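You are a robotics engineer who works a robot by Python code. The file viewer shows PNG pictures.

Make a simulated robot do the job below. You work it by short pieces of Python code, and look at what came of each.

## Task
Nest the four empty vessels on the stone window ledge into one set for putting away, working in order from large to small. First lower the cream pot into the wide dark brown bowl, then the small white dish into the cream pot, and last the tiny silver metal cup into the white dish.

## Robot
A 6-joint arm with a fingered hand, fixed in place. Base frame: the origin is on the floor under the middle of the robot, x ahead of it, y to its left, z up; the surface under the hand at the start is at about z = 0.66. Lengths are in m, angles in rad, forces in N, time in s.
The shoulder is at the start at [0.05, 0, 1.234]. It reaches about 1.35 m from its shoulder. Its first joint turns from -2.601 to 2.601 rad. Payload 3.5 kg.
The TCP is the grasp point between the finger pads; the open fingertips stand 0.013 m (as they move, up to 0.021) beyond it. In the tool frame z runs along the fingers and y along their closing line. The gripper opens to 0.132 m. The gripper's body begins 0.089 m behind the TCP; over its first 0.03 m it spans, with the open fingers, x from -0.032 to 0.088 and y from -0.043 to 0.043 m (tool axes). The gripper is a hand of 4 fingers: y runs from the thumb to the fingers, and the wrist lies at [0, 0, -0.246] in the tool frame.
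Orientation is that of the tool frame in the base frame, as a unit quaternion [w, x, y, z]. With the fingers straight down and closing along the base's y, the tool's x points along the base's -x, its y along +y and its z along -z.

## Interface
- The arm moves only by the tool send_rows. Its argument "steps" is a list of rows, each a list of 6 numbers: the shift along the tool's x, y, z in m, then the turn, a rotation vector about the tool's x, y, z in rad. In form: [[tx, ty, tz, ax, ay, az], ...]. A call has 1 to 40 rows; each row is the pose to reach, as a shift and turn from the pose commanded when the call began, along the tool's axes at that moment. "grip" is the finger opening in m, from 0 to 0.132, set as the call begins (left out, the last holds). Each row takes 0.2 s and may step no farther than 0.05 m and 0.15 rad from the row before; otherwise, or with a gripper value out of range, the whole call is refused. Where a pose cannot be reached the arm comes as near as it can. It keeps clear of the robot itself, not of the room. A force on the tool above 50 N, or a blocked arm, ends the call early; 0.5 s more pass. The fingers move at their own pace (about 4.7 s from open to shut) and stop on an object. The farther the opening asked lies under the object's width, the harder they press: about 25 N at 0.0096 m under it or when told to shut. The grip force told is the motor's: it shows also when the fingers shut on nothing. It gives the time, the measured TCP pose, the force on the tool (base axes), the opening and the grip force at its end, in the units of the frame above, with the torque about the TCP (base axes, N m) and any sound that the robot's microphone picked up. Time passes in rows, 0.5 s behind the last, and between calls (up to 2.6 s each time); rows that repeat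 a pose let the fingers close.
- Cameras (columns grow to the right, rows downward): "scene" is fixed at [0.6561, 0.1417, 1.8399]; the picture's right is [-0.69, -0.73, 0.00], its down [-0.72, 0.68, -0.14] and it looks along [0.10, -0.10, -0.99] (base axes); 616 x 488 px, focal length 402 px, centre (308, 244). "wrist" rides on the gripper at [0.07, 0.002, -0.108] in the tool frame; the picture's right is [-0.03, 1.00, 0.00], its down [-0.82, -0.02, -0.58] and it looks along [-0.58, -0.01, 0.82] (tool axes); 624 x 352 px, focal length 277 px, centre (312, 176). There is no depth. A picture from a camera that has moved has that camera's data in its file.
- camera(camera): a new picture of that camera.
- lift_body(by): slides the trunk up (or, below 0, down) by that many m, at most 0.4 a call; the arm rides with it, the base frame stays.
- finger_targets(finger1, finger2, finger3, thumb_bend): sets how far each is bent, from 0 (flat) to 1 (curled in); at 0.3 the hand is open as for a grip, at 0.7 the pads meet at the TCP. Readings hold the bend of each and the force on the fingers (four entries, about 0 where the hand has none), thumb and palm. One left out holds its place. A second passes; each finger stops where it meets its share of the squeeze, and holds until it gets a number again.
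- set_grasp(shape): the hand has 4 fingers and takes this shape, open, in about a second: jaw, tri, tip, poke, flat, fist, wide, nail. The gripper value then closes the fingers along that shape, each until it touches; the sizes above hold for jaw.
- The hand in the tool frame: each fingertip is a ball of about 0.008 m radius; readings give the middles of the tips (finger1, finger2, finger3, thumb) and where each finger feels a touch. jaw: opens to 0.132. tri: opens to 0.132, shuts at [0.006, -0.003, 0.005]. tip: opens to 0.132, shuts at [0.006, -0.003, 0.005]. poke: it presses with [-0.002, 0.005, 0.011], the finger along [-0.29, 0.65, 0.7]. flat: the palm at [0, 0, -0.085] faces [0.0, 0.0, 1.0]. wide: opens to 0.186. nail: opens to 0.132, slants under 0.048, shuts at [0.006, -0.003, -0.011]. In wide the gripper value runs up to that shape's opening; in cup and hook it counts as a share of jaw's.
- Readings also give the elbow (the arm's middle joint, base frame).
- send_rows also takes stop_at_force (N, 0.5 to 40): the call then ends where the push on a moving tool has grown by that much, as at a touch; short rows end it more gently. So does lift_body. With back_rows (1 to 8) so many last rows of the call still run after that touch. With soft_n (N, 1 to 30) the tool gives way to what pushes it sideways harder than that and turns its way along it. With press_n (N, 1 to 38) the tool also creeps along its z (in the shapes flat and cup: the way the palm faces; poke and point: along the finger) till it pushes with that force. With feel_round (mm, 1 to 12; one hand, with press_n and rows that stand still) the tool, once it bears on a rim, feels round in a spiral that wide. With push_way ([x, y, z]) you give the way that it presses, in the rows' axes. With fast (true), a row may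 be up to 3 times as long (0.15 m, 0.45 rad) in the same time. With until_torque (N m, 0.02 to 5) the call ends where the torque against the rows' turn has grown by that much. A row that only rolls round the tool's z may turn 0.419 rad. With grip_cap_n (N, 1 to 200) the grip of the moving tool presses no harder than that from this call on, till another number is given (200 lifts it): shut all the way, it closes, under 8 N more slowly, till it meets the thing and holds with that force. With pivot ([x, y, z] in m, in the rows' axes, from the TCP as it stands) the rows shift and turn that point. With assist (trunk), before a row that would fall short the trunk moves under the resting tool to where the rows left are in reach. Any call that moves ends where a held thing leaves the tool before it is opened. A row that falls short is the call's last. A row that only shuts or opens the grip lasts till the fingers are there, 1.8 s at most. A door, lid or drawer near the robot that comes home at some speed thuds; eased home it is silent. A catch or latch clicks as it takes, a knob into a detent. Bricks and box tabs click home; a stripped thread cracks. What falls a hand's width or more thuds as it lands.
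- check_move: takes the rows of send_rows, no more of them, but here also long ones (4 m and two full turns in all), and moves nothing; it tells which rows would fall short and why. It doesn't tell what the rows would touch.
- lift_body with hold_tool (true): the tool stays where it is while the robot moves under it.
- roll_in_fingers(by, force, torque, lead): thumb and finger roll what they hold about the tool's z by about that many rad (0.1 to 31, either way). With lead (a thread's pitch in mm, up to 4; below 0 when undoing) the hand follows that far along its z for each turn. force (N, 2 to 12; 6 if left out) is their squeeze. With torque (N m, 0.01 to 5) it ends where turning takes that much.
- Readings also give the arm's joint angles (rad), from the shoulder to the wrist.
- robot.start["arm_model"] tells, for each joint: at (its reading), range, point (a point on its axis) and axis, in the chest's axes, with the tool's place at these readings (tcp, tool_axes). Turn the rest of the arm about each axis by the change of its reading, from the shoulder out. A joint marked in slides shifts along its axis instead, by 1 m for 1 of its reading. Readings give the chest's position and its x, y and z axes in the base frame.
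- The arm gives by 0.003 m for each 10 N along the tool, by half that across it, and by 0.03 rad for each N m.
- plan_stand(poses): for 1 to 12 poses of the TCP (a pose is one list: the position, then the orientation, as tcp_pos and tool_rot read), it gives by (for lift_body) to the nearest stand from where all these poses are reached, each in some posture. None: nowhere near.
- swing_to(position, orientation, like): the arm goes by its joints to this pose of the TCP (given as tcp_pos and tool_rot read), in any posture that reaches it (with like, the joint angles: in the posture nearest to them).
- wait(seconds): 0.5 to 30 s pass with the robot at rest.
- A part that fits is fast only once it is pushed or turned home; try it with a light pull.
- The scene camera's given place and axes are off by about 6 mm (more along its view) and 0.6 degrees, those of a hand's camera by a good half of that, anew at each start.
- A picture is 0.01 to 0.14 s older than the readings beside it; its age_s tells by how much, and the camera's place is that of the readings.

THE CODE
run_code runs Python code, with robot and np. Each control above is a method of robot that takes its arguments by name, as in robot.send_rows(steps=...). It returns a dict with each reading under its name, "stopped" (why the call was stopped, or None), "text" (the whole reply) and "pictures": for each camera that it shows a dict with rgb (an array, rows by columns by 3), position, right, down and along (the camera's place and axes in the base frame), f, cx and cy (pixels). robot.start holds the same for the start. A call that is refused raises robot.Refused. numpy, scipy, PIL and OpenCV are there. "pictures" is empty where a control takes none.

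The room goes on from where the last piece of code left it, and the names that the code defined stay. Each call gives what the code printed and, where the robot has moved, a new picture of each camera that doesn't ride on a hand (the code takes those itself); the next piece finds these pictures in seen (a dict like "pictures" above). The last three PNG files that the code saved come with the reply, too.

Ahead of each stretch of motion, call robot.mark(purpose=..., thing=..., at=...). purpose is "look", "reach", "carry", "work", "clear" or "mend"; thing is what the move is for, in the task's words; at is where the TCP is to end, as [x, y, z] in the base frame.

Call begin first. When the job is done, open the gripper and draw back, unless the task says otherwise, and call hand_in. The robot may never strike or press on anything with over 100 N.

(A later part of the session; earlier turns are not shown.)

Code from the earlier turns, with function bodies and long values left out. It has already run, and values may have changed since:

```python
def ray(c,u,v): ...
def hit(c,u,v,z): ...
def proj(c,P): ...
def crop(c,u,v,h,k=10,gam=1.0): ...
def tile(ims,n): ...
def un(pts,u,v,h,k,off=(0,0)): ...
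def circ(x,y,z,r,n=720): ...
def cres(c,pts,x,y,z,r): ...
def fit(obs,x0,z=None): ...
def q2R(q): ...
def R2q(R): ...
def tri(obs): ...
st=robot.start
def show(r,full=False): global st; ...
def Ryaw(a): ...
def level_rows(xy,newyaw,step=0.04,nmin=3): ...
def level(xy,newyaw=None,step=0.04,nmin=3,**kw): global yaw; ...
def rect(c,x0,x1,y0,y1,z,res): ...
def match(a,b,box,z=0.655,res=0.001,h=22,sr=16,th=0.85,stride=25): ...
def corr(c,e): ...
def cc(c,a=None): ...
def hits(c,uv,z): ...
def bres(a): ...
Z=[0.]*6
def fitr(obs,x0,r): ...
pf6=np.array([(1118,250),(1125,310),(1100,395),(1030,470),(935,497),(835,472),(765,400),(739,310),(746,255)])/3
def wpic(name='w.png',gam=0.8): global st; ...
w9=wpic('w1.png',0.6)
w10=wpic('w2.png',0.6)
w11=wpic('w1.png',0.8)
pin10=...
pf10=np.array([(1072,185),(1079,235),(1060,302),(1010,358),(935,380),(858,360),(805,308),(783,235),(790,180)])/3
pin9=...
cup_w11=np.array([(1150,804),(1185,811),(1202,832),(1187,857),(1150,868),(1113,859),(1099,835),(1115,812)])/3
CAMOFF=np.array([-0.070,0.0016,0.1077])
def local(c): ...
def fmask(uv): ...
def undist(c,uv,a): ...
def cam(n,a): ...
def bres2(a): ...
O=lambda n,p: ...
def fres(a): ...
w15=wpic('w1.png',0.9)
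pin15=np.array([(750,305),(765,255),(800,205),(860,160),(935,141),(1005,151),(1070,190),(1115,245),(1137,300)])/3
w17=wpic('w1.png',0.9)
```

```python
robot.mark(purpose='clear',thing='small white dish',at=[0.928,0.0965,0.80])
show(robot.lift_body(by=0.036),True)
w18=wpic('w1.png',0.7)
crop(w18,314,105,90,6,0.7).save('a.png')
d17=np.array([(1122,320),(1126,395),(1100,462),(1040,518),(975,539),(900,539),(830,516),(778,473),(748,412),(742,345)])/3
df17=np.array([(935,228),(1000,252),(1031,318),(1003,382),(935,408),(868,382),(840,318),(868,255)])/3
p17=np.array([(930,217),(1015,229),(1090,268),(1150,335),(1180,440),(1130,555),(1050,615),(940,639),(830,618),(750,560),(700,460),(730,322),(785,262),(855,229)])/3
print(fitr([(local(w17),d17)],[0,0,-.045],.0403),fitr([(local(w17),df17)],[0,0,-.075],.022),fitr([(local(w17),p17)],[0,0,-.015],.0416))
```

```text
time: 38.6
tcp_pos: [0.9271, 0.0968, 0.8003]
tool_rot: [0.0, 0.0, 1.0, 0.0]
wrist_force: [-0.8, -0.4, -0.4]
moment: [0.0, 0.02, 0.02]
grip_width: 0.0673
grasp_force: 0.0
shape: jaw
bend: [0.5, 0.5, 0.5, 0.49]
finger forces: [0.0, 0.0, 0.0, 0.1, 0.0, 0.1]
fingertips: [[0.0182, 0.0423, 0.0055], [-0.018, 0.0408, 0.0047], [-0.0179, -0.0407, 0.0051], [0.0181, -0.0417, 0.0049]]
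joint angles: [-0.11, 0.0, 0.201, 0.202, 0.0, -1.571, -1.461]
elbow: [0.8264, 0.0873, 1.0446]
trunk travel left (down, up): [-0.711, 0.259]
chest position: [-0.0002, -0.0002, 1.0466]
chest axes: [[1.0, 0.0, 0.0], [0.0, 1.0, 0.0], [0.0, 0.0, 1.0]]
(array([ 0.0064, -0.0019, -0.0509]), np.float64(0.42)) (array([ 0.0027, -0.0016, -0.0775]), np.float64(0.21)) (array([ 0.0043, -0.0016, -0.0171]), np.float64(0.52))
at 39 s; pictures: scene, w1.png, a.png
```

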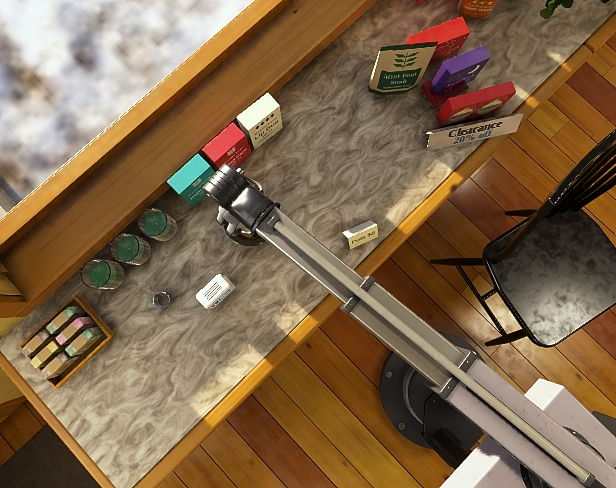

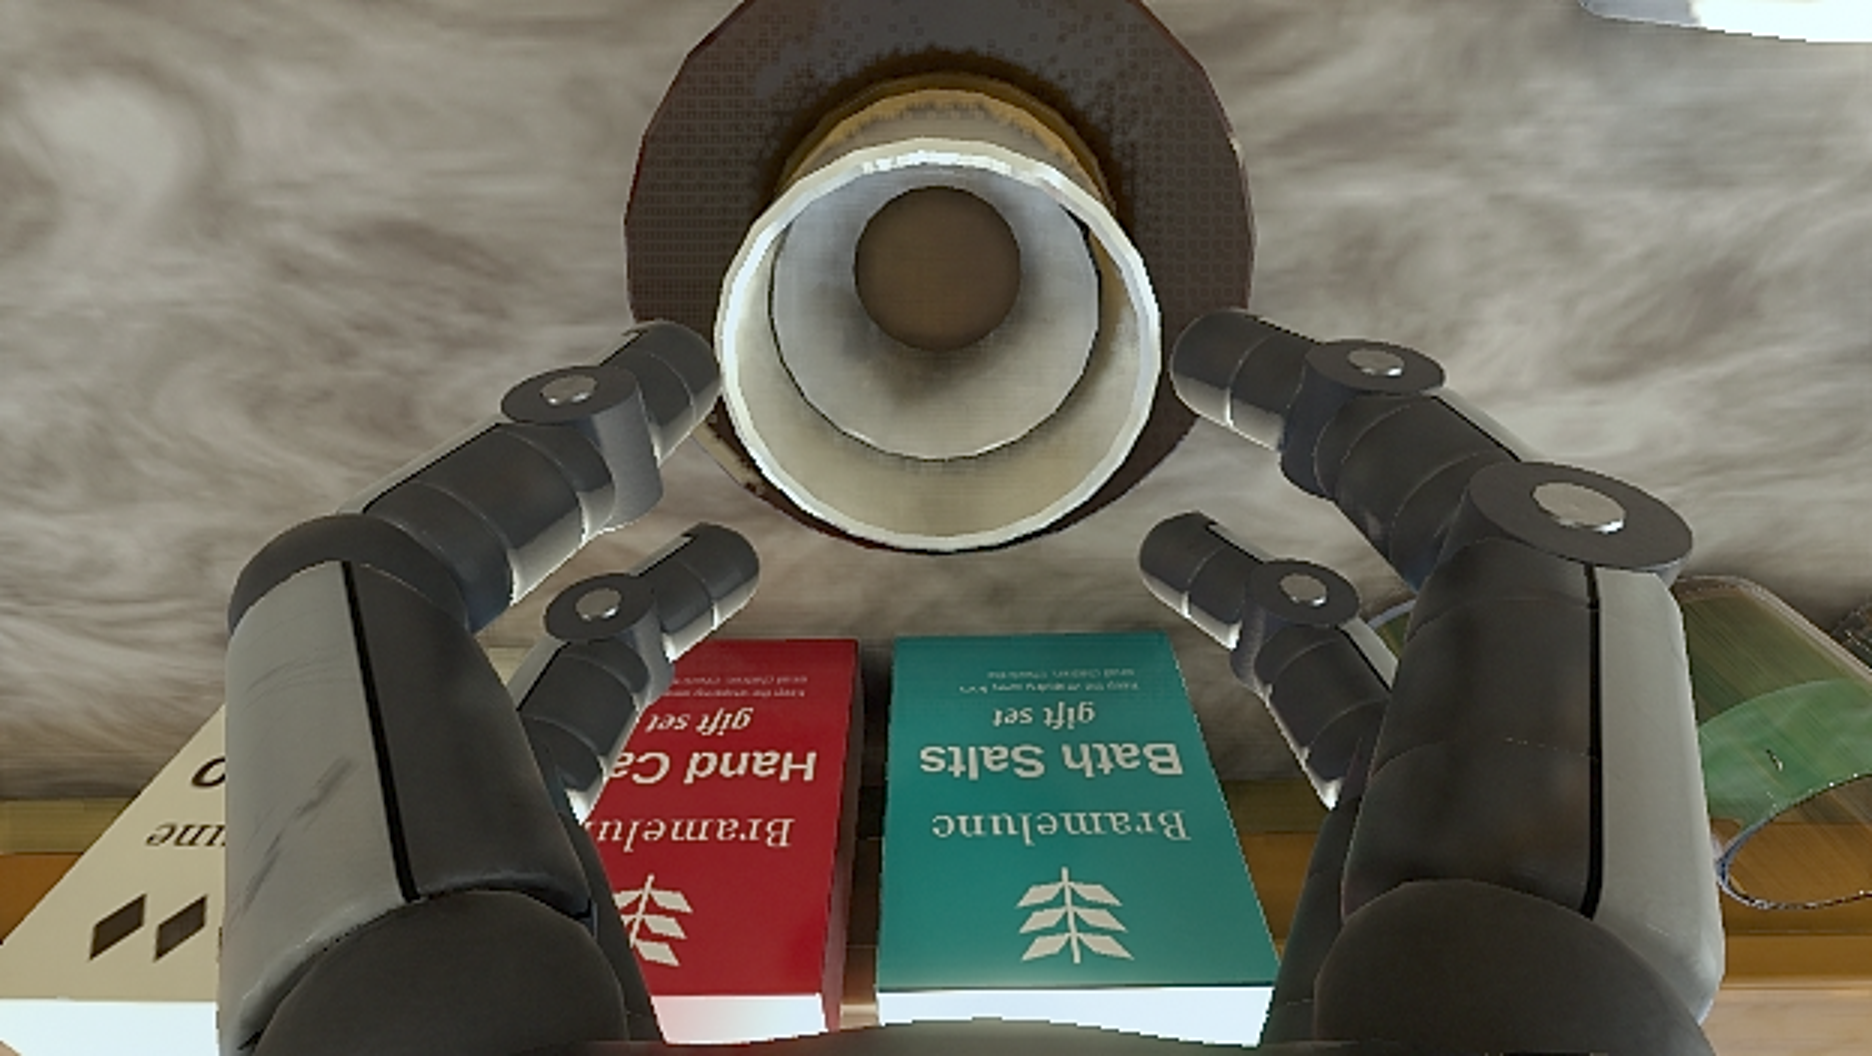

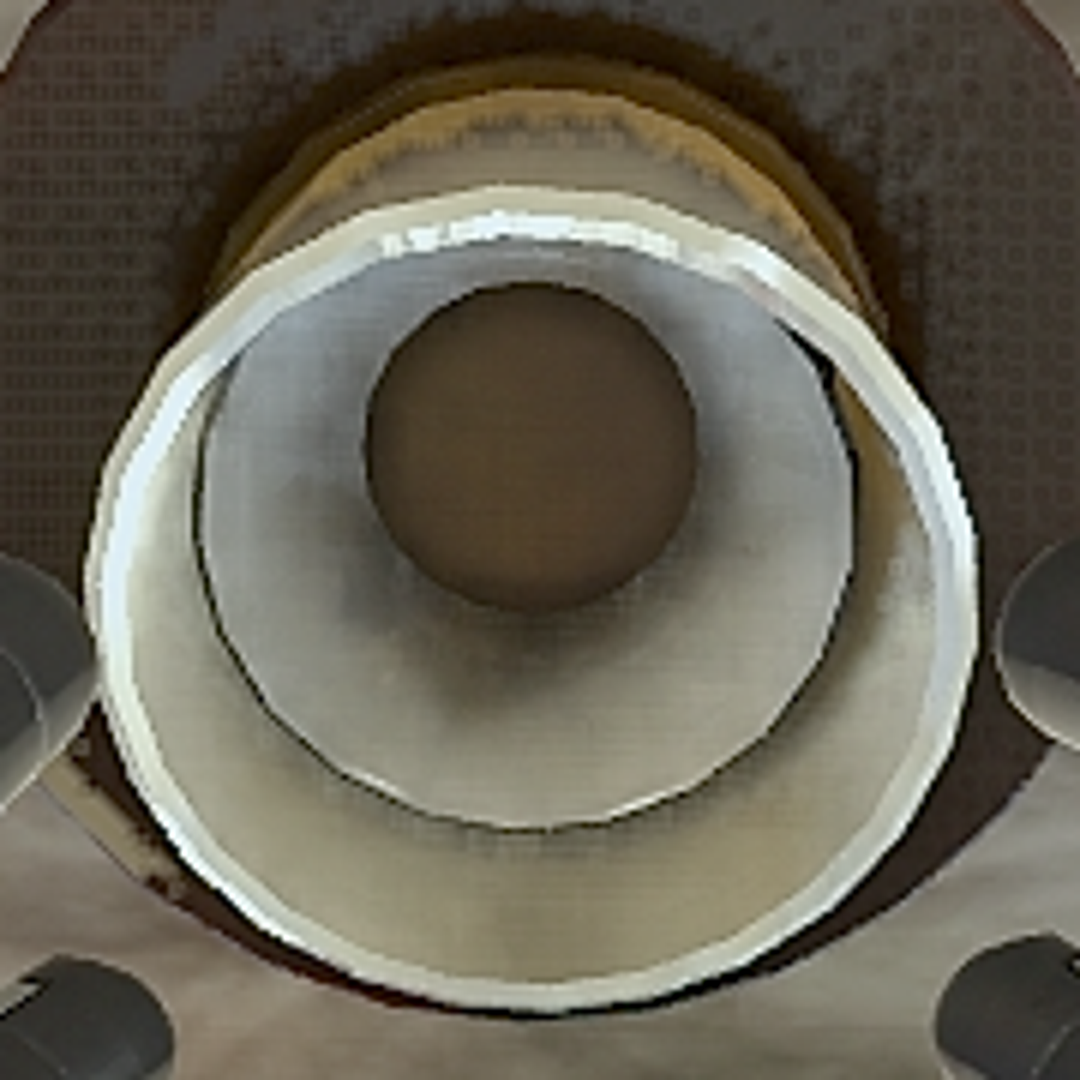

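```python
p18=np.array([(935,164),(1005,175),(1070,212),(1115,268),(1136,340),(1120,418),(1075,484),(1010,524),(940,537),(868,525),(803,487),(757,425),(740,345),(757,272),(800,215),(865,176)])/3
df18=un([(532,282),(650,332),(698,447),(650,562),(532,612),(413,562),(364,447),(413,332)],314,105,90,6)
print('pot mouth',fitr([(local(w18),p18)],[0,0,-.05],.0416),'dish floor',fitr([(local(w18),df18)],[0,0,-.11],.0222),w18['position']-CAMOFF)
robot.mark(purpose='reach',thing='tiny silver metal cup',at=[0.939,0.426,0.689])
level([0.939,0.426],step=0.045)
w19=wpic('w1.png',0.8)
show(robot.lift_body(by=-0.075))
w20=wpic('w2.png',0.8)
```

```text
pot mouth (array([ 0.0046, -0.0014, -0.0537]), np.float64(0.38)) dish floor (array([ 0.0025, -0.0009, -0.1132]), np.float64(0.11)) [0.9268 0.0956 0.7999]
{'time': 41.3, 'stopped': None, 'tcp_pos': [0.9388, 0.4252, 0.8007], 'tool_rot': [0.0, 0.0, 1.0, 0.0], 'wrist_force': [0.3, 0.8, -0.3], 'moment': [-0.03, -0.02, 0.02], 'grip_width': 0.0674, 'grasp_force': 0.1, 'finger forces': [0.0, 0.0, 0.1, 0.1, 0.1, 0.0]}
{'time': 42.7, 'stopped': None, 'tcp_pos': [0.9388, 0.4258, 0.7248], 'tool_rot': [0.0, 0.0, 1.0, 0.0], 'wrist_force': [-1.4, 0.0, -0.1], 'moment': [0.02, 0.01, 0.01], 'grip_width': 0.0674, 'grasp_force': 0.1, 'finger forces': [0.0, 0.0, 0.1, 0.1, 0.0, 0.1]}
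at 43 s; pictures: scene, w1.png, w2.png
```

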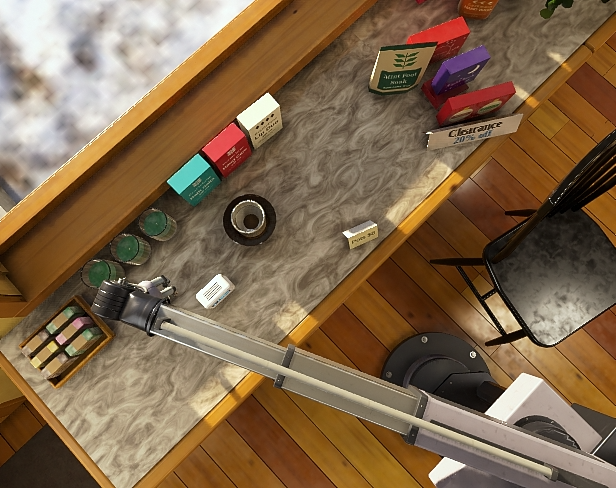

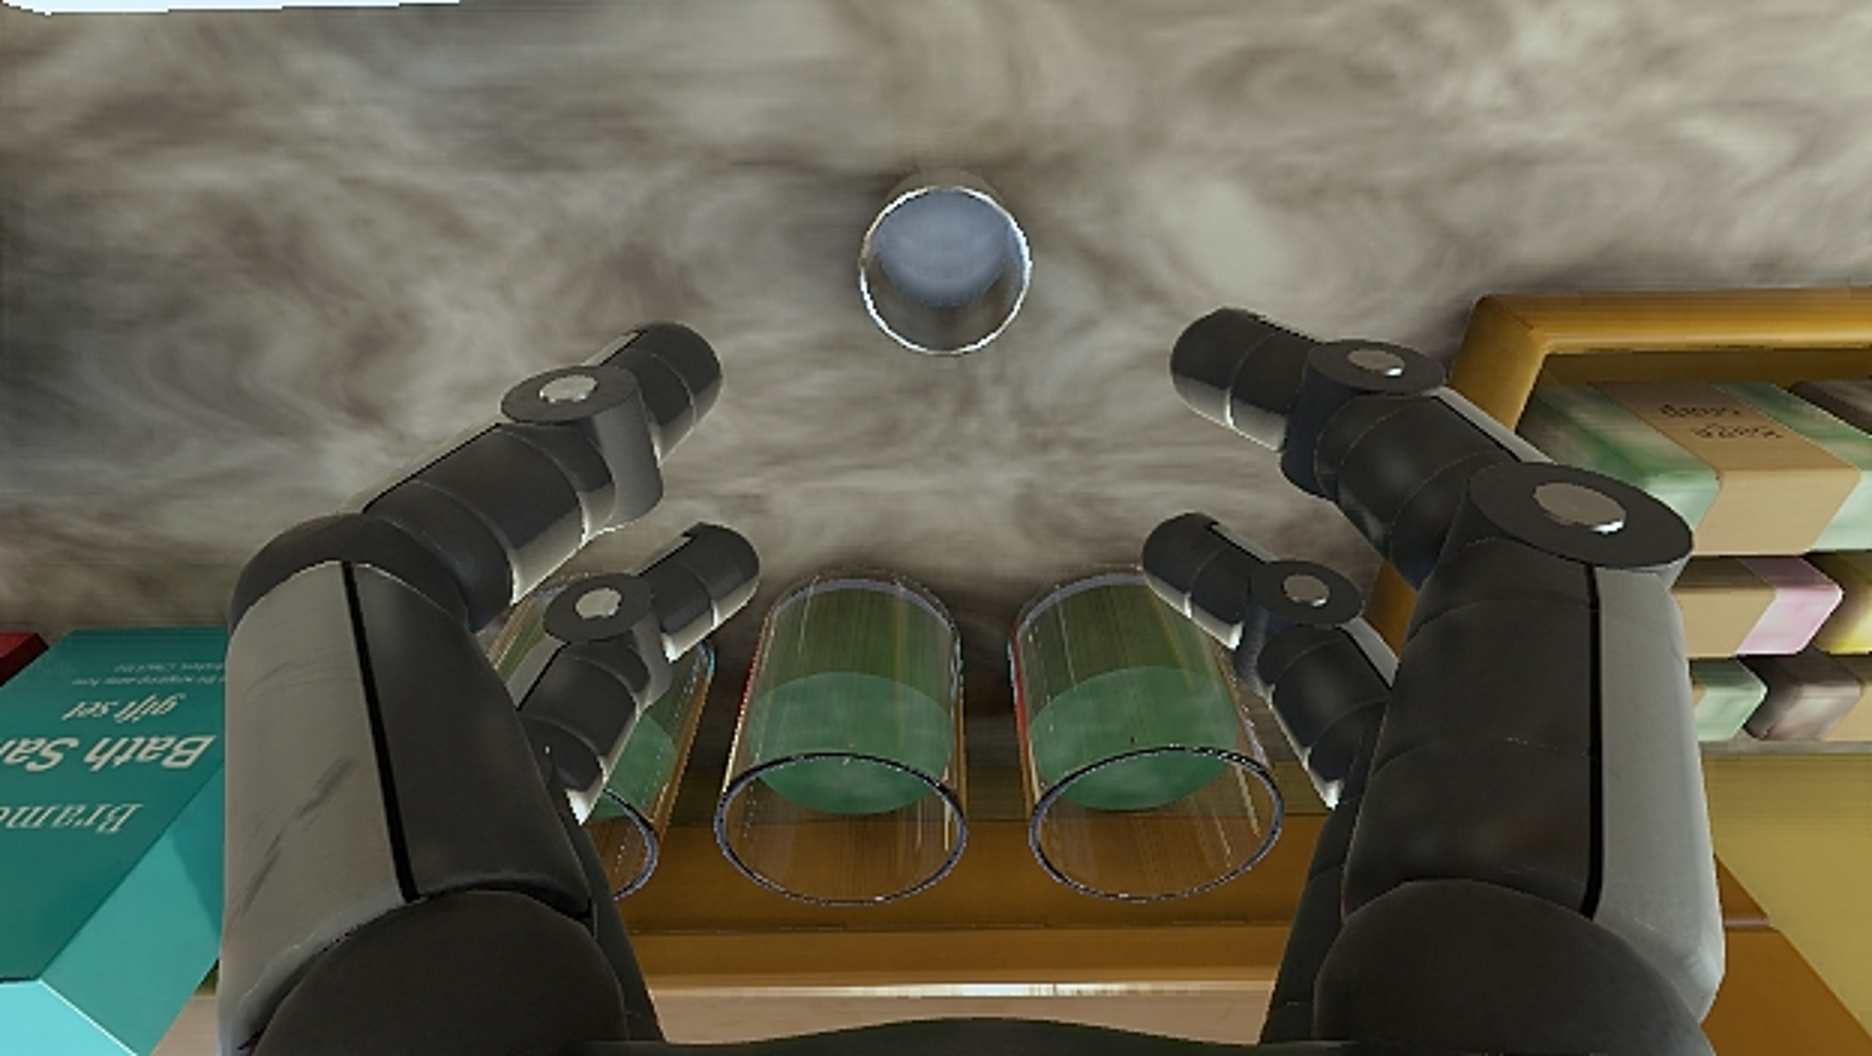

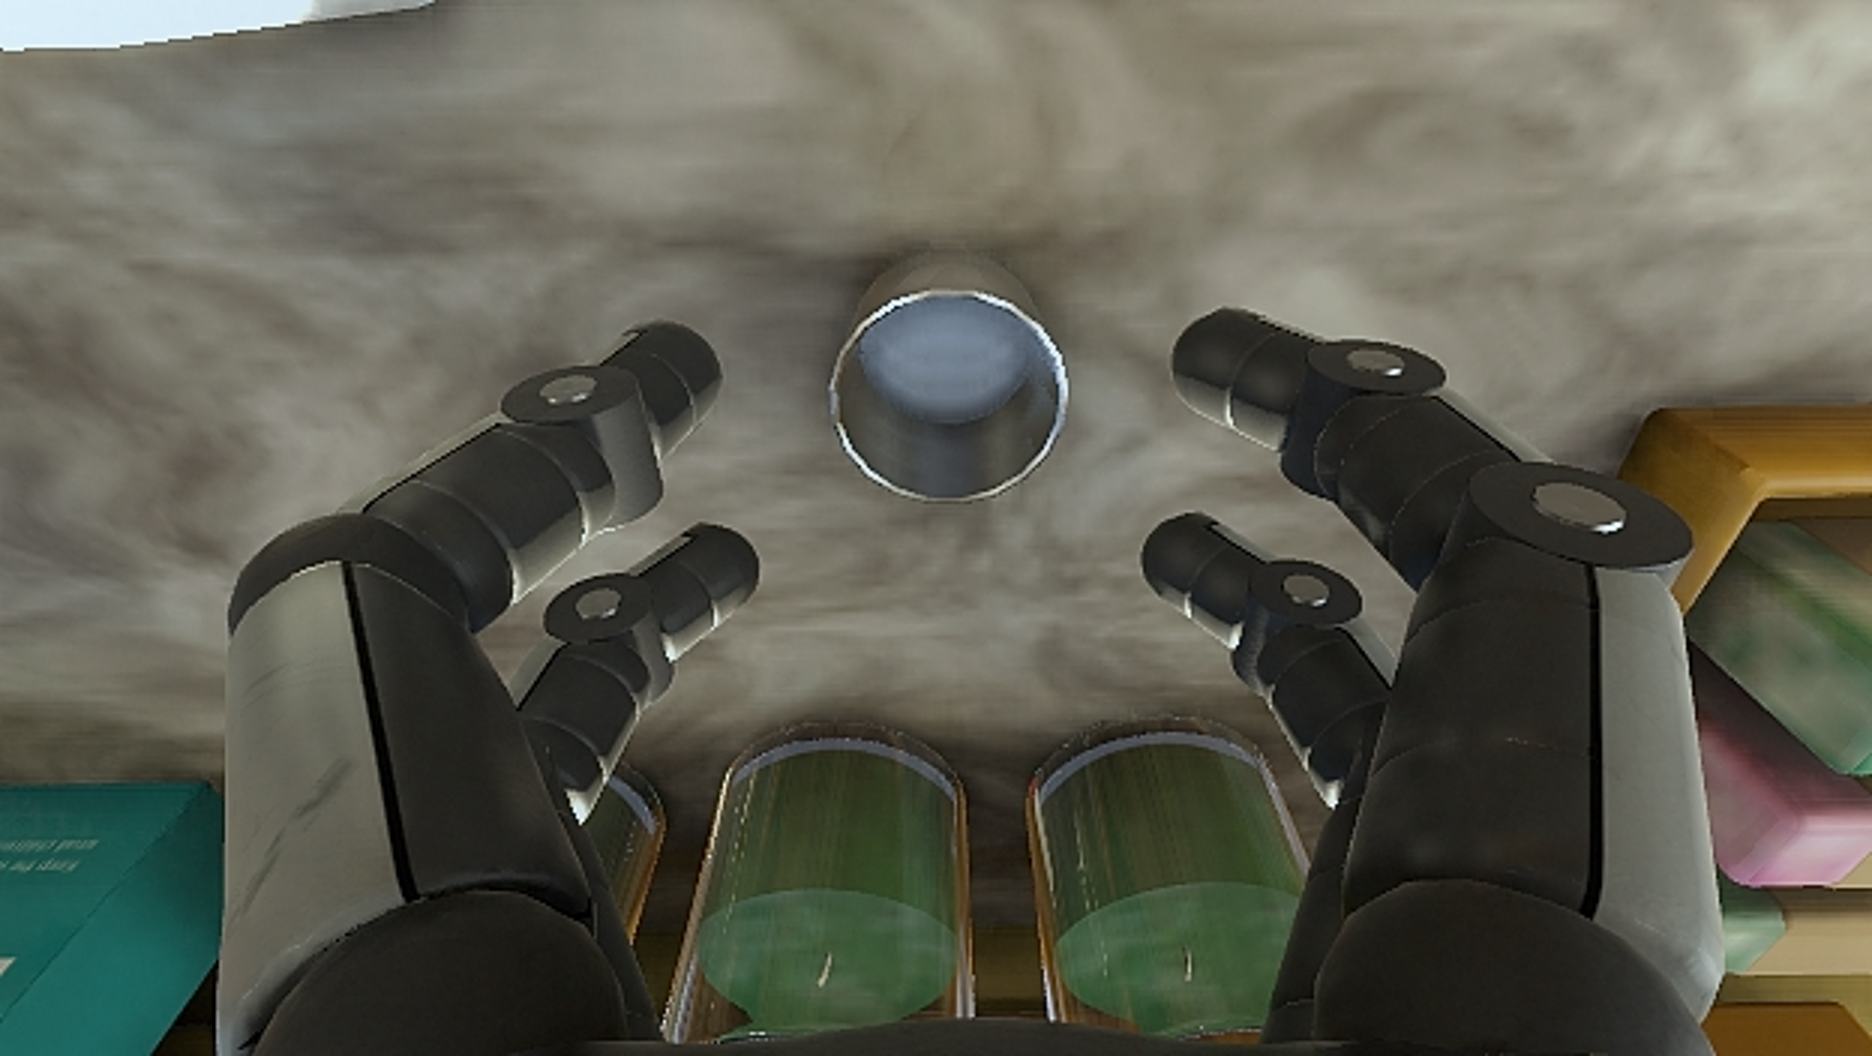

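```python
c19=np.array([(945,183),(1005,207),(1032,267),(1006,331),(945,355),(884,330),(859,268),(884,208)])/3
c20=np.array([(948,287),(1030,318),(1069,392),(1036,470),(948,502),(862,471),(829,396),(864,320)])/3
cb20=np.array([(862,305),(888,270),(945,249),(1003,267),(1030,300)])/3
print(fit([(cc(w19),c19),(cc(w20),c20)],[.94,.426,.69,.023]),fit([(cc(w19),c19),(cc(w20),c20),(cc(w11),cup_w11)],[.94,.426,.69,.023]))
print(fit([(cc(w20),cb20)],[.94,.426,.66,.021],.659))
for r_ in (.023,.0235): print(fitr([(local(w20),c20)],[0,0,-.03],r_),fitr([(local(w19),c19)],[0,0,-.1],r_))
print(w19['position']-CAMOFF,w20['position']-CAMOFF)
```

```text
(array([0.9402, 0.427 , 0.6923, 0.0225]), np.float64(0.44)) (array([0.943 , 0.4271, 0.686 , 0.0234]), np.float64(0.68))
(array([0.9413, 0.4274, 0.659 , 0.0201]), np.float64(0.0))
(array([ 0.003 ,  0.0008, -0.0369]), np.float64(0.35)) (array([ 0.0022,  0.0011, -0.1115]), np.float64(0.13))
(array([ 0.0046,  0.0008, -0.04  ]), np.float64(0.35)) (array([ 0.0038,  0.0012, -0.1162]), np.float64(0.13))
[0.9389 0.4252 0.8008] [0.9392 0.4262 0.7257]
at 43 s; pictures: none, as the robot has not moved
```

```python
robot.mark(purpose='reach',thing='tiny silver metal cup',at=[0.9413,0.4268,0.688])
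show(robot.lift_body(by=-0.037))
w21=wpic('w1.png',0.8)
show(robot.send_rows(steps=[[-0.0022,0.0009,0,0,0,0]]*10,grip=0.018,grip_cap_n=5),True)
w22=wpic('w2.png',0.8)
```

```text
{'time': 43.8, 'stopped': None, 'tcp_pos': [0.9389, 0.4246, 0.688], 'tool_rot': [0.0, 0.0, 1.0, 0.0], 'wrist_force': [0.6, 0.4, 0.6], 'moment': [0.0, 0.03, 0.0], 'grip_width': 0.0674, 'grasp_force': 0.1, 'finger forces': [0.1, 0.0, 0.0, 0.0, 0.0, 0.1]}
time: 45.8
tcp_pos: [0.9404, 0.4273, 0.6885]
tool_rot: [0.0, 0.0, 1.0, 0.0]
wrist_force: [1.1, 0.4, 0.4]
mean force: [-0.01, 0.08, 0.05]
moment: [-0.04, 0.01, -0.01]
grip_width: 0.0297
grasp_force: 5.2
shape: jaw
bend: [0.62, 0.62, 0.62, 0.61]
finger forces: [3.1, 3.5, 3.3, 0.0, 3.6, 0.0]
fingertips: [[0.0171, 0.0213, 0.0043], [-0.018, 0.0219, 0.0031], [-0.0181, -0.0214, 0.0057], [0.0189, -0.0204, 0.0048]]
touch: [[0.0142, 0.0175, 0.0047], [-0.0152, 0.0168, 0.0041], [-0.0138, -0.0165, 0.004], [0.0157, -0.0157, 0.0044]]
joint angles: [-0.447, 0.0, 0.253, 0.255, 0.0, -1.571, -1.124]
elbow: [0.8495, 0.3823, 0.9356]
joints allow a turn about the tool's z of: [4.014, -1.745]
trunk travel left (down, up): [-0.599, 0.371]
chest position: [0.0003, 0.0003, 0.9344]
chest axes: [[1.0, 0.0, 0.0], [0.0, 1.0, 0.0], [0.0, 0.0, 1.0]]
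at 46 s; pictures: scene, w1.png, w2.png
```

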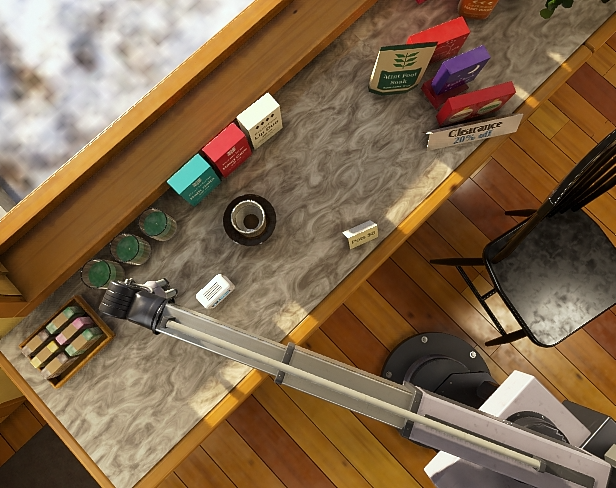

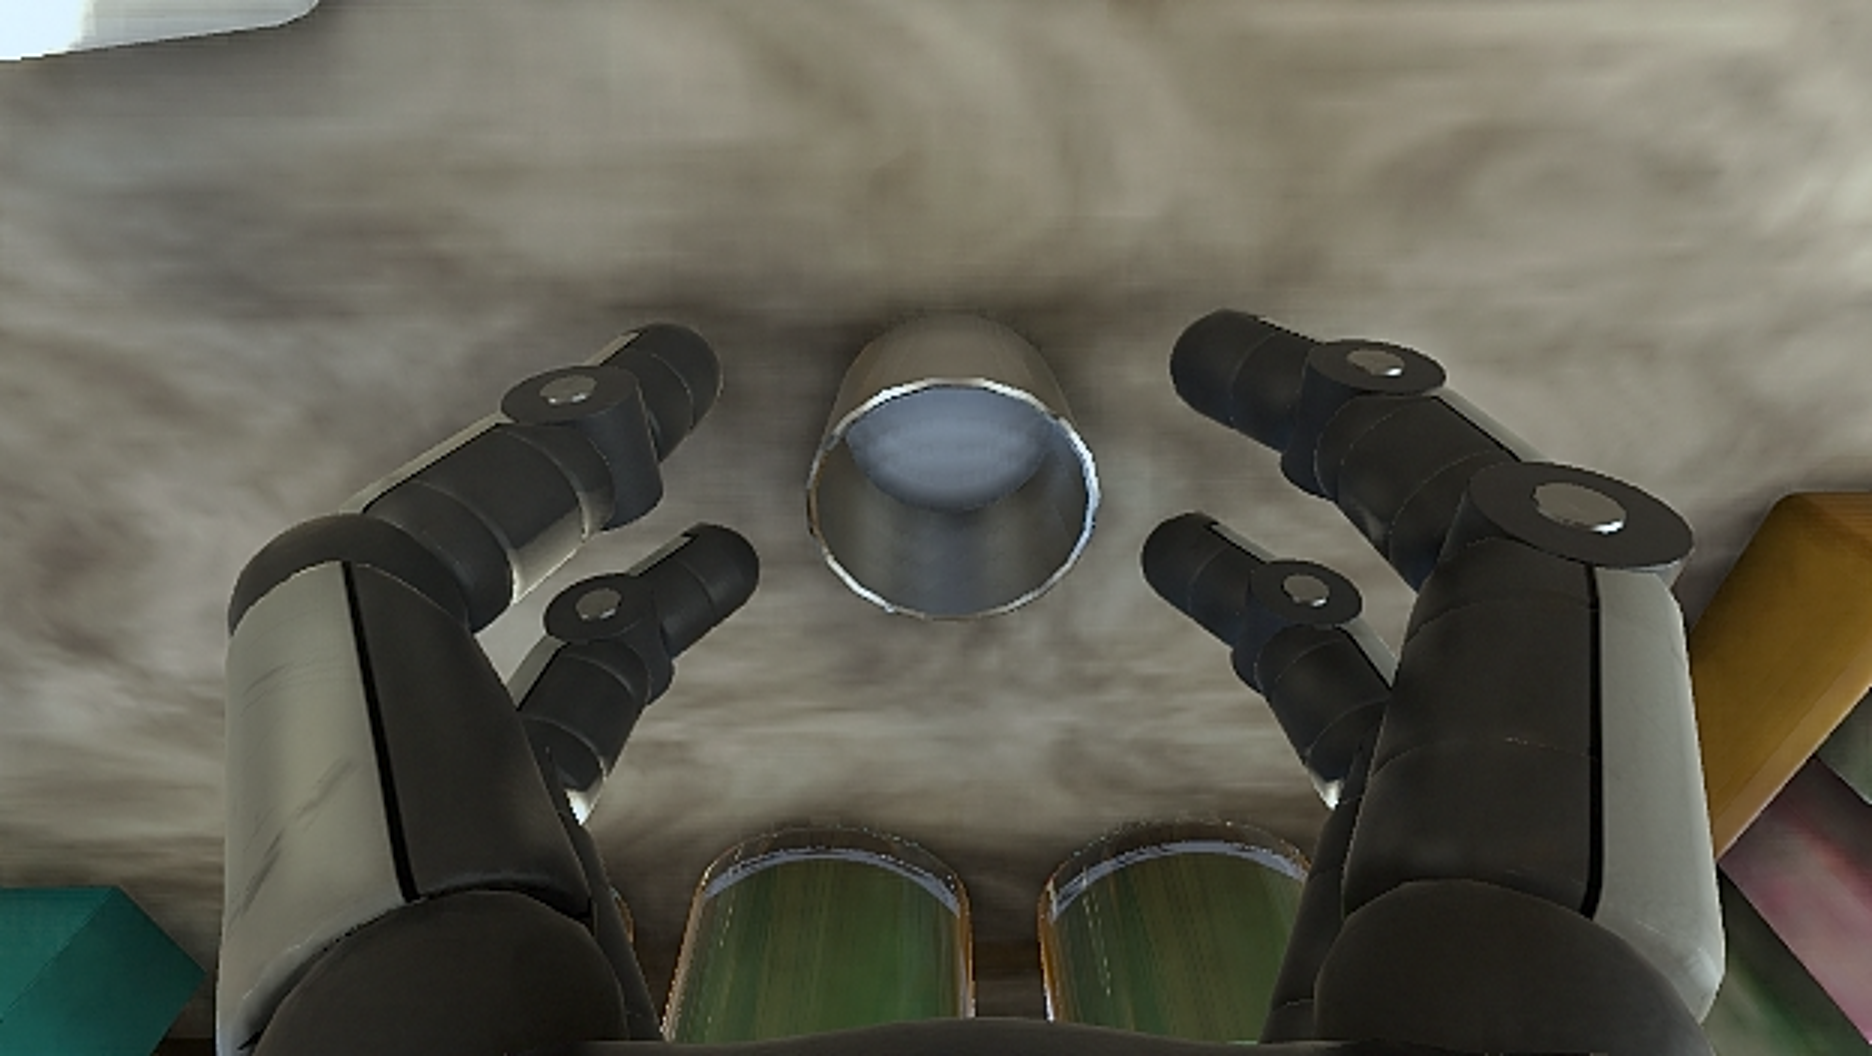

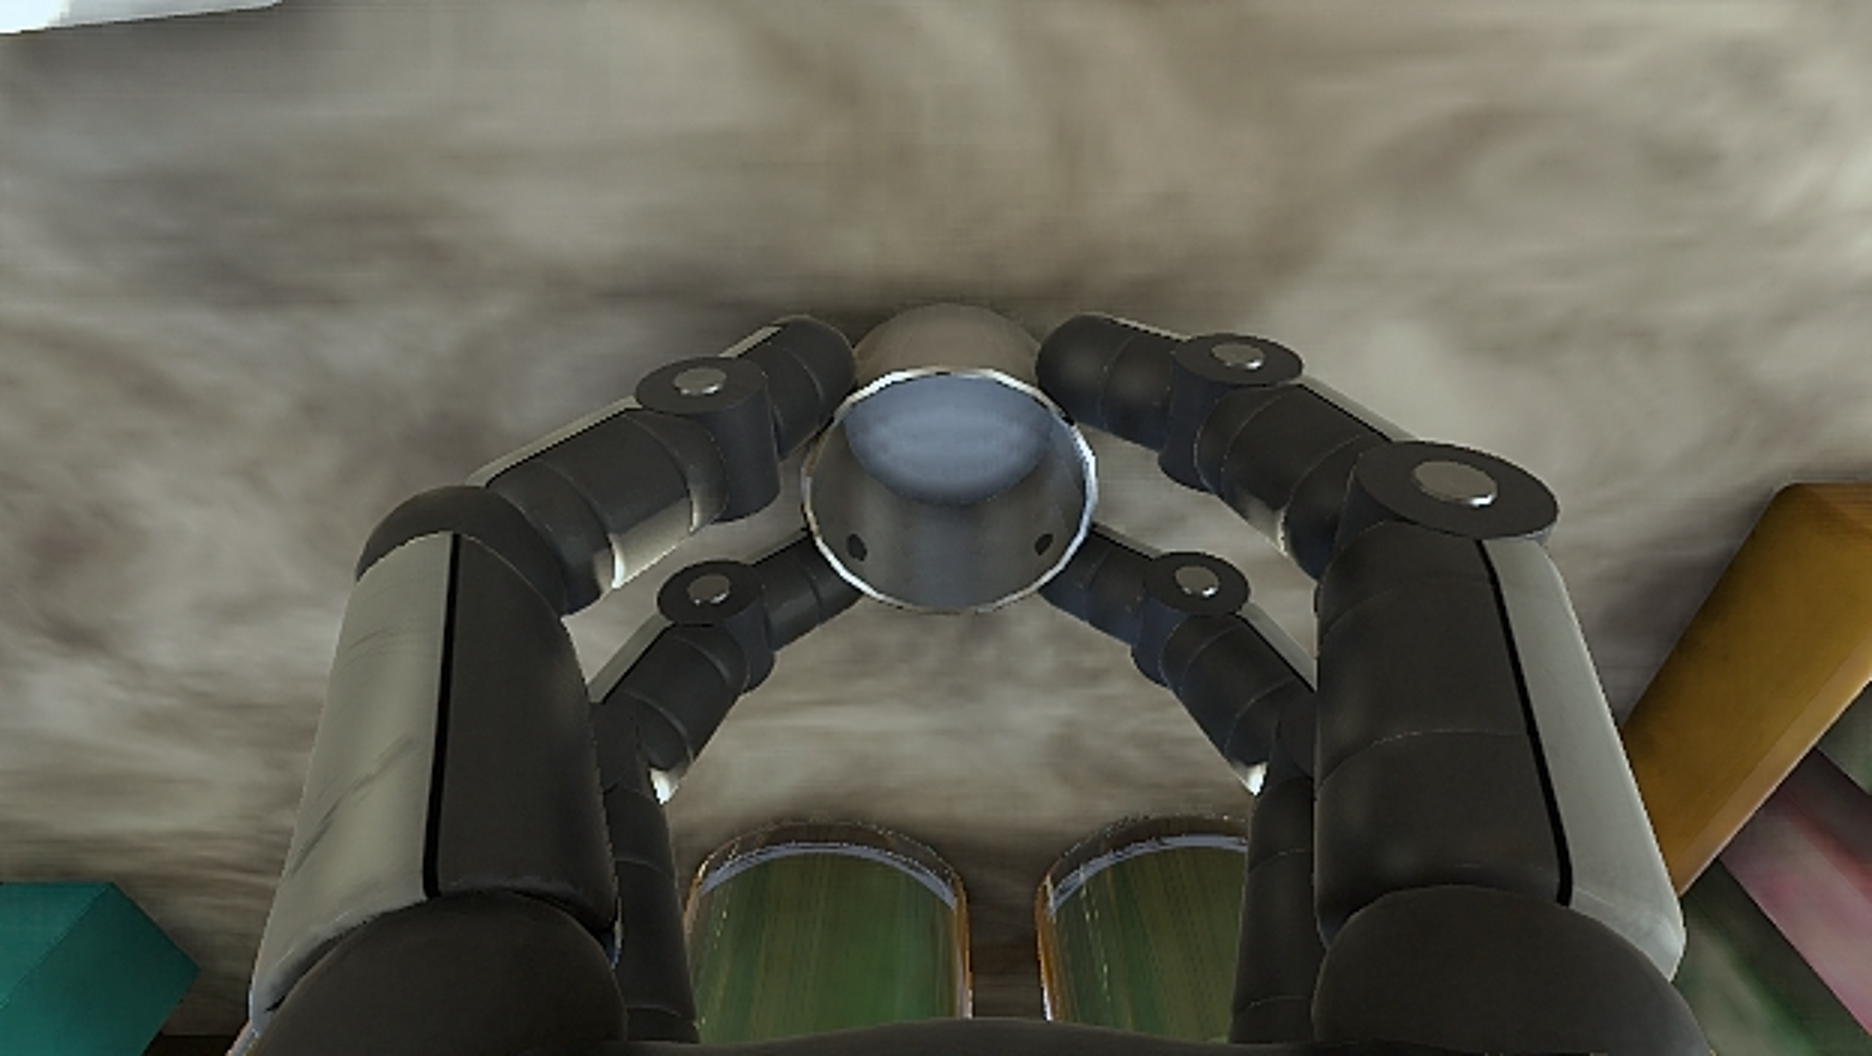

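```python
robot.mark(purpose='carry',thing='tiny silver metal cup',at=[0.9305,0.0952,0.753])
show(robot.lift_body(by=0.112))
if st['stopped'] is None and min(st['finger forces'][:3])>1.5:
    level([0.9305,0.0952],step=0.045)
w23=wpic('w1.png',0.8)
```

```text
{'time': 47.4, 'stopped': None, 'tcp_pos': [0.9411, 0.4259, 0.8007], 'tool_rot': [0.0, 0.0, 1.0, 0.0], 'wrist_force': [0.8, -0.1, -0.2], 'moment': [0.03, -0.04, -0.01], 'grip_width': 0.0297, 'grasp_force': 5.2, 'finger forces': [3.1, 3.6, 3.3, 0.0, 3.5, 0.1]}
{'time': 50.3, 'stopped': None, 'tcp_pos': [0.9306, 0.0961, 0.7991], 'tool_rot': [0.0, 0.0, 1.0, 0.0], 'wrist_force': [0.2, 0.4, -0.4], 'moment': [0.02, -0.02, 0.0], 'grip_width': 0.0286, 'grasp_force': 5.4, 'finger forces': [3.0, 3.9, 3.6, 0.0, 3.2, 0.0]}
at 50 s; pictures: scene, w1.png
```

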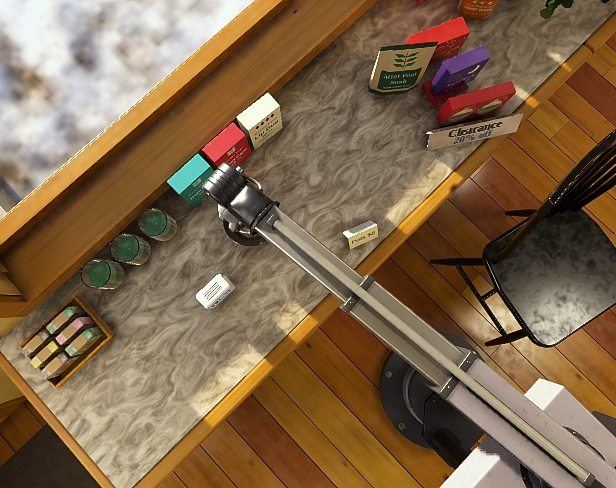

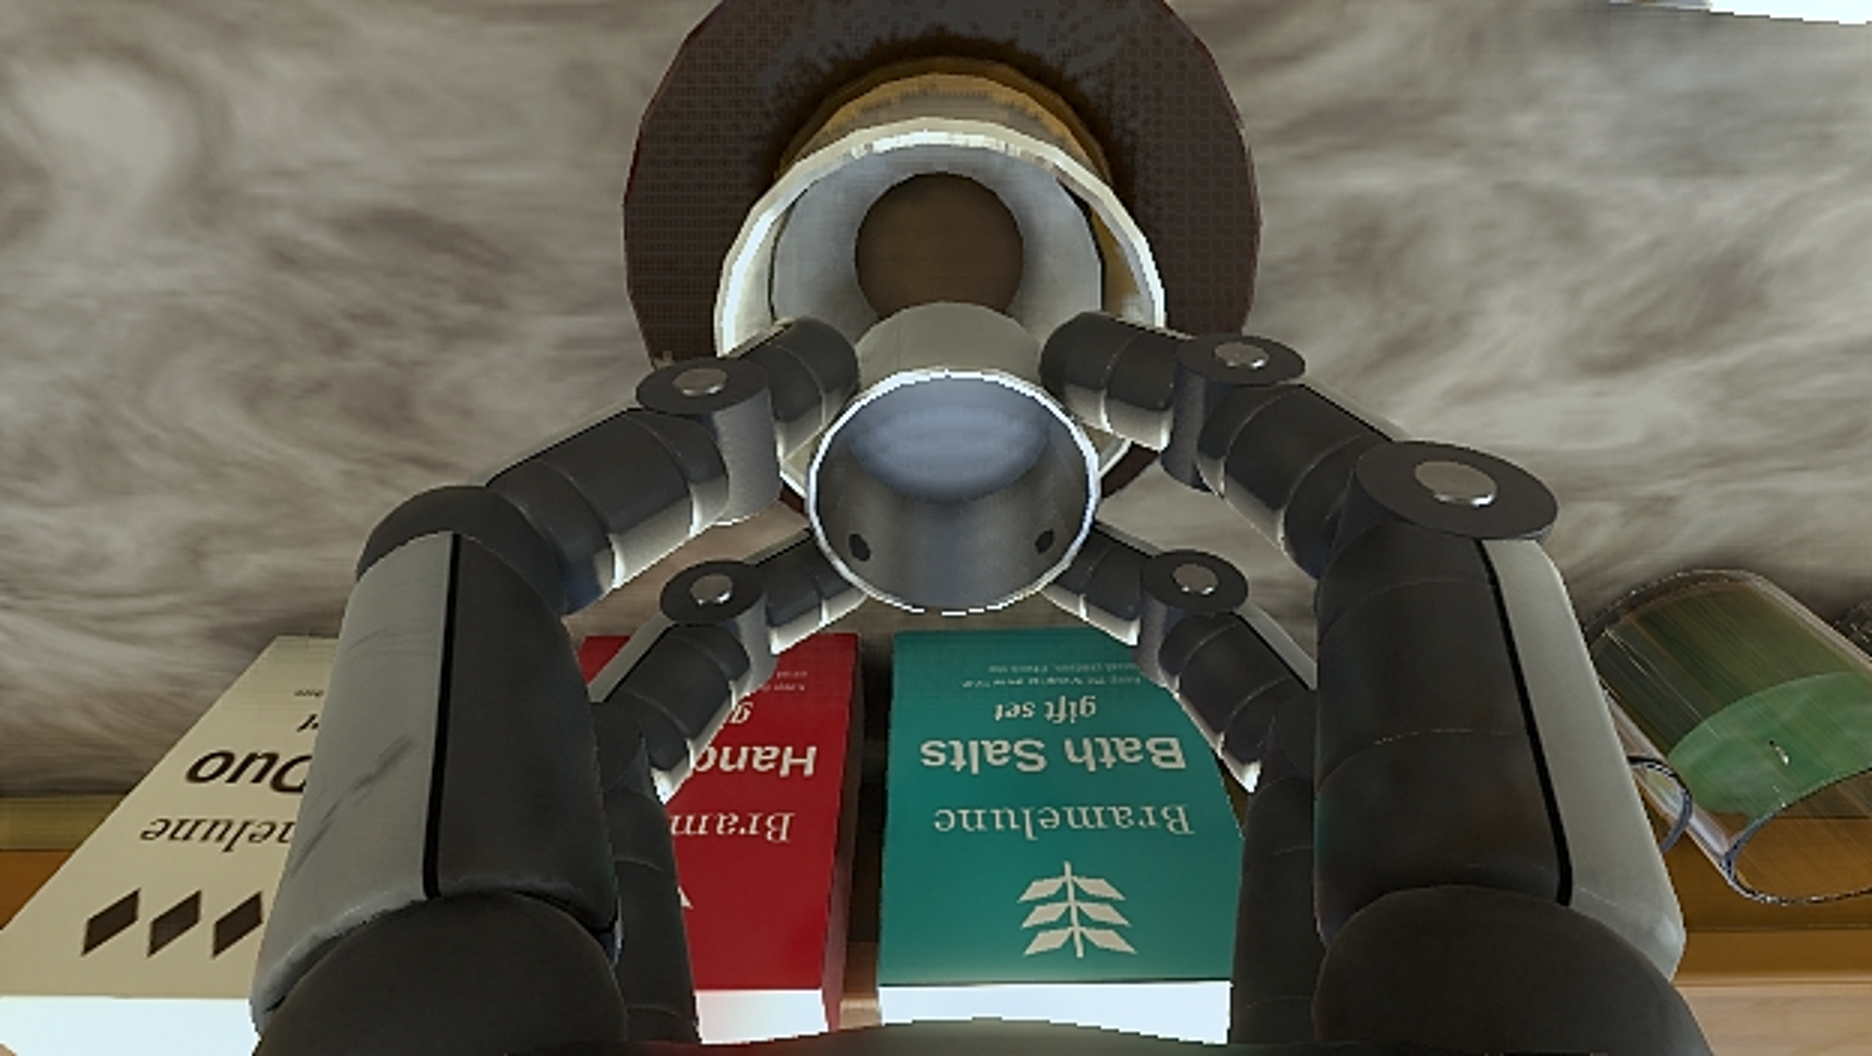

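```python
p23=np.array([(740,320),(757,252),(800,192),(865,154),(938,143),(1008,154),(1072,190),(1118,247),(1139,305)])/3
df23=np.array([(939,173),(998,197),(1023,255),(1008,302),(870,302),(855,255),(880,197)])/3
c23=np.array([(950,368),(1050,400),(1099,485),(1060,575),(955,614),(850,580),(807,490),(850,402)])/3
print(fitr([(local(w23),p23)],[0,0,-.05],.0416),fitr([(local(w23),df23)],[0,0,-.11],.0222),fitr([(local(w23),c23)],[0,0,0],.0229))
show(robot.lift_body(by=-0.046,stop_at_force=2.5),True)
w24=wpic('w1.png',0.8)
```

```text
(array([ 0.0009, -0.001 , -0.0547]), np.float64(0.4)) (array([-0.0005, -0.0005, -0.1143]), np.float64(0.17)) (array([ 0.0018,  0.0008, -0.0005]), np.float64(0.34))
time: 53.7
tcp_pos: [0.9298, 0.0965, 0.7544]
tool_rot: [0.0, 0.0, 1.0, 0.0]
wrist_force: [0.0, -0.8, 1.2]
moment: [0.03, 0.01, 0.02]
grip_width: 0.0298
grasp_force: 4.9
shape: jaw
bend: [0.62, 0.62, 0.62, 0.61]
finger forces: [3.4, 5.1, 4.3, 0.0, 4.2, 0.0]
fingertips: [[0.0183, 0.0211, 0.0042], [-0.0174, 0.0224, 0.005], [-0.0181, -0.0214, 0.0057], [0.0177, -0.0209, 0.0051]]
touch: [[0.0148, 0.0195, 0.0039], [-0.0157, 0.0195, 0.0045], [-0.0135, -0.0168, 0.0037], [0.0149, -0.0158, 0.0039]]
joint angles: [-0.108, 0.0, 0.202, 0.204, 0.0, -1.571, -1.463]
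elbow: [0.8308, 0.085, 0.9991]
trunk travel left (down, up): [-0.665, 0.305]
chest position: [0.0001, 0.0009, 1.0005]
chest axes: [[1.0, 0.0, 0.0001], [0.0, 1.0, 0.0], [-0.0001, 0.0, 1.0]]
at 54 s; pictures: scene, w1.png
```

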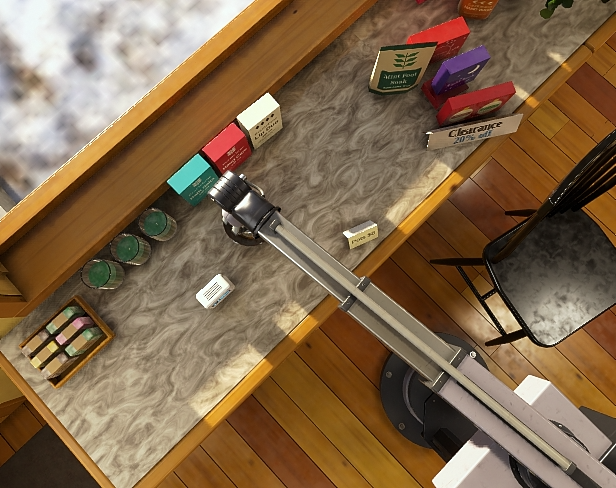

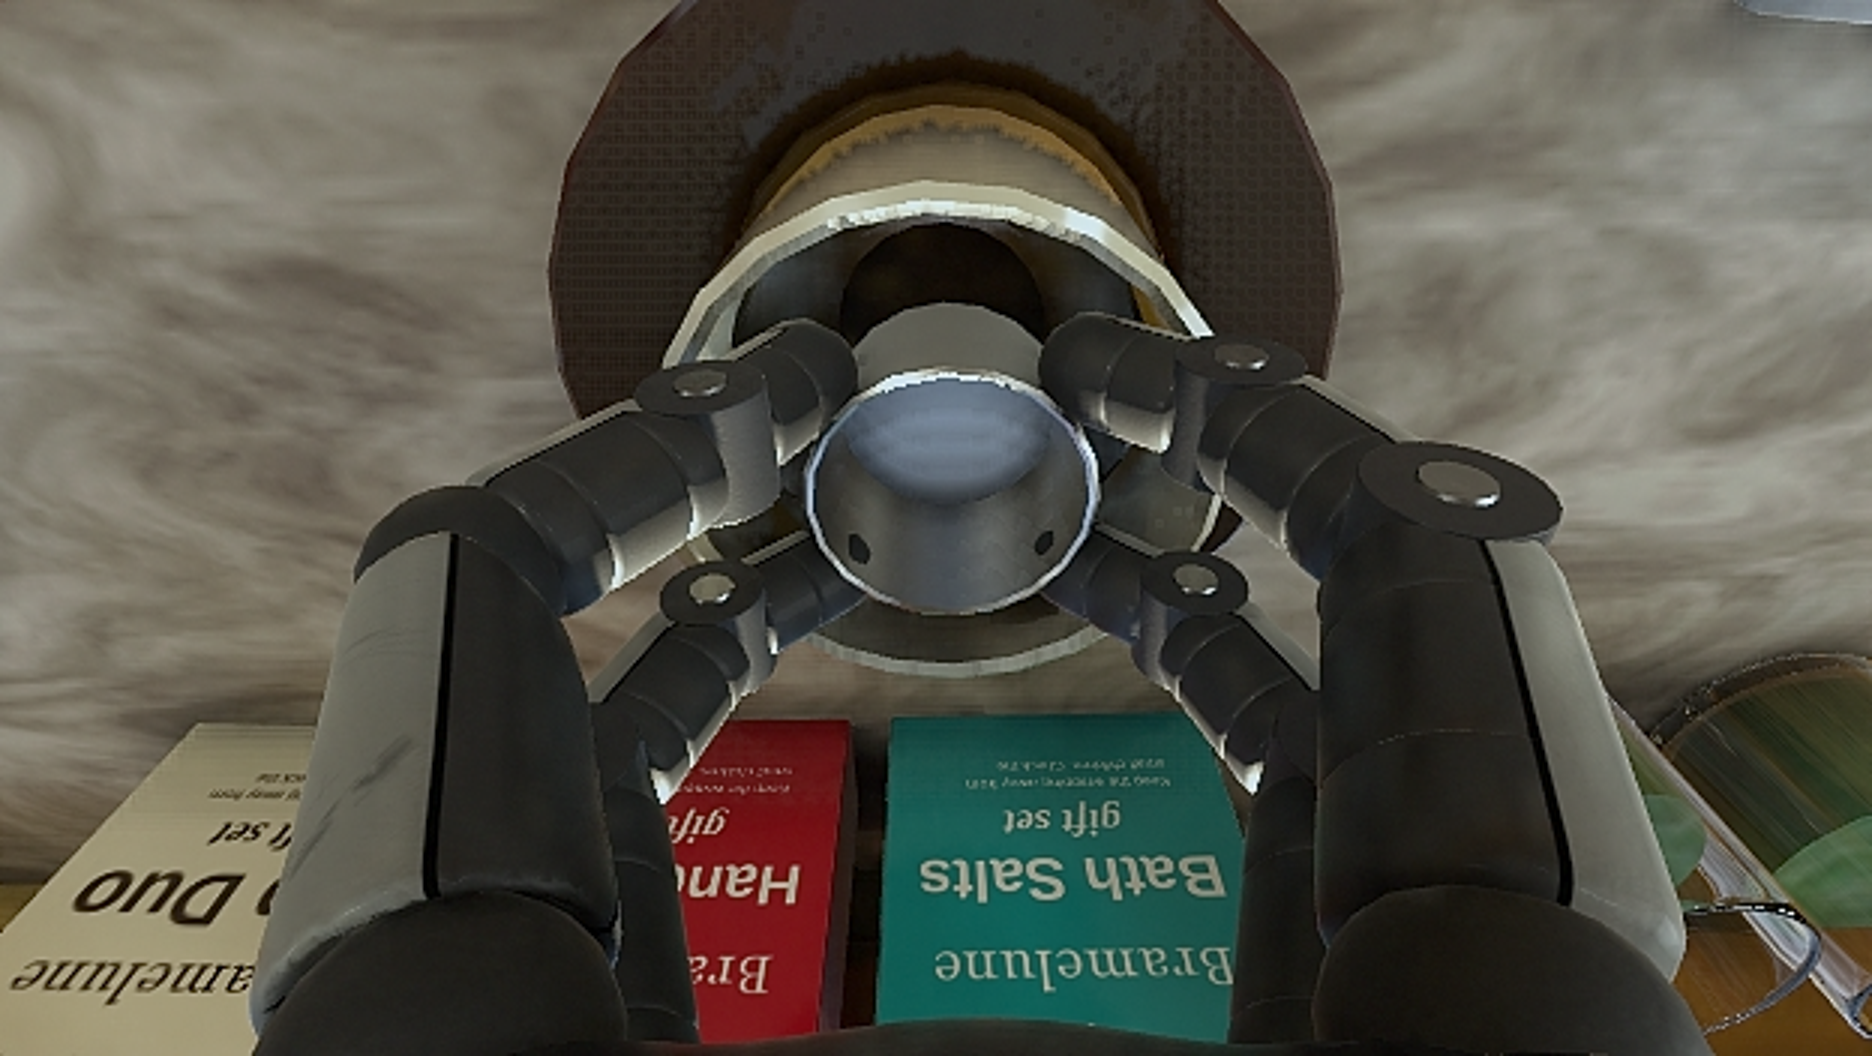

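```python
robot.mark(purpose='clear',thing='tiny silver metal cup',at=[0.930,0.096,0.82])
show(robot.send_rows(steps=[Z],grip=0.035),True)
w25=wpic('w1.png',0.7)
```

```text
time: 54.6
tcp_pos: [0.9298, 0.0962, 0.7544]
tool_rot: [0.0, 0.0, 1.0, 0.0]
wrist_force: [-0.6, -2.0, 1.4]
mean force: [-0.13, -0.8, 0.59]
moment: [0.03, 0.01, 0.0]
grip_width: 0.035
grasp_force: 0.0
shape: jaw
bend: [0.61, 0.61, 0.61, 0.59]
finger forces: [0.8, 1.1, 0.2, 0.0, 0.1, 0.0]
fingertips: [[0.0179, 0.0232, 0.0036], [-0.0181, 0.0229, 0.0037], [-0.0175, -0.0245, 0.005], [0.0182, -0.0241, 0.0039]]
touch: [[0.0214, 0.0308, 0.0017], [-0.0208, 0.0314, 0.0035], -, -]
joint angles: [-0.108, 0.0, 0.202, 0.204, 0.0, -1.571, -1.463]
elbow: [0.8308, 0.085, 0.9991]
joints allow a turn about the tool's z of: [4.363, -1.396]
trunk travel left (down, up): [-0.665, 0.305]
chest position: [0.0002, 0.0008, 1.0006]
chest axes: [[1.0, 0.0, 0.0], [0.0, 1.0, 0.0001], [0.0, -0.0001, 1.0]]
at 55 s; pictures: scene, w1.png
```

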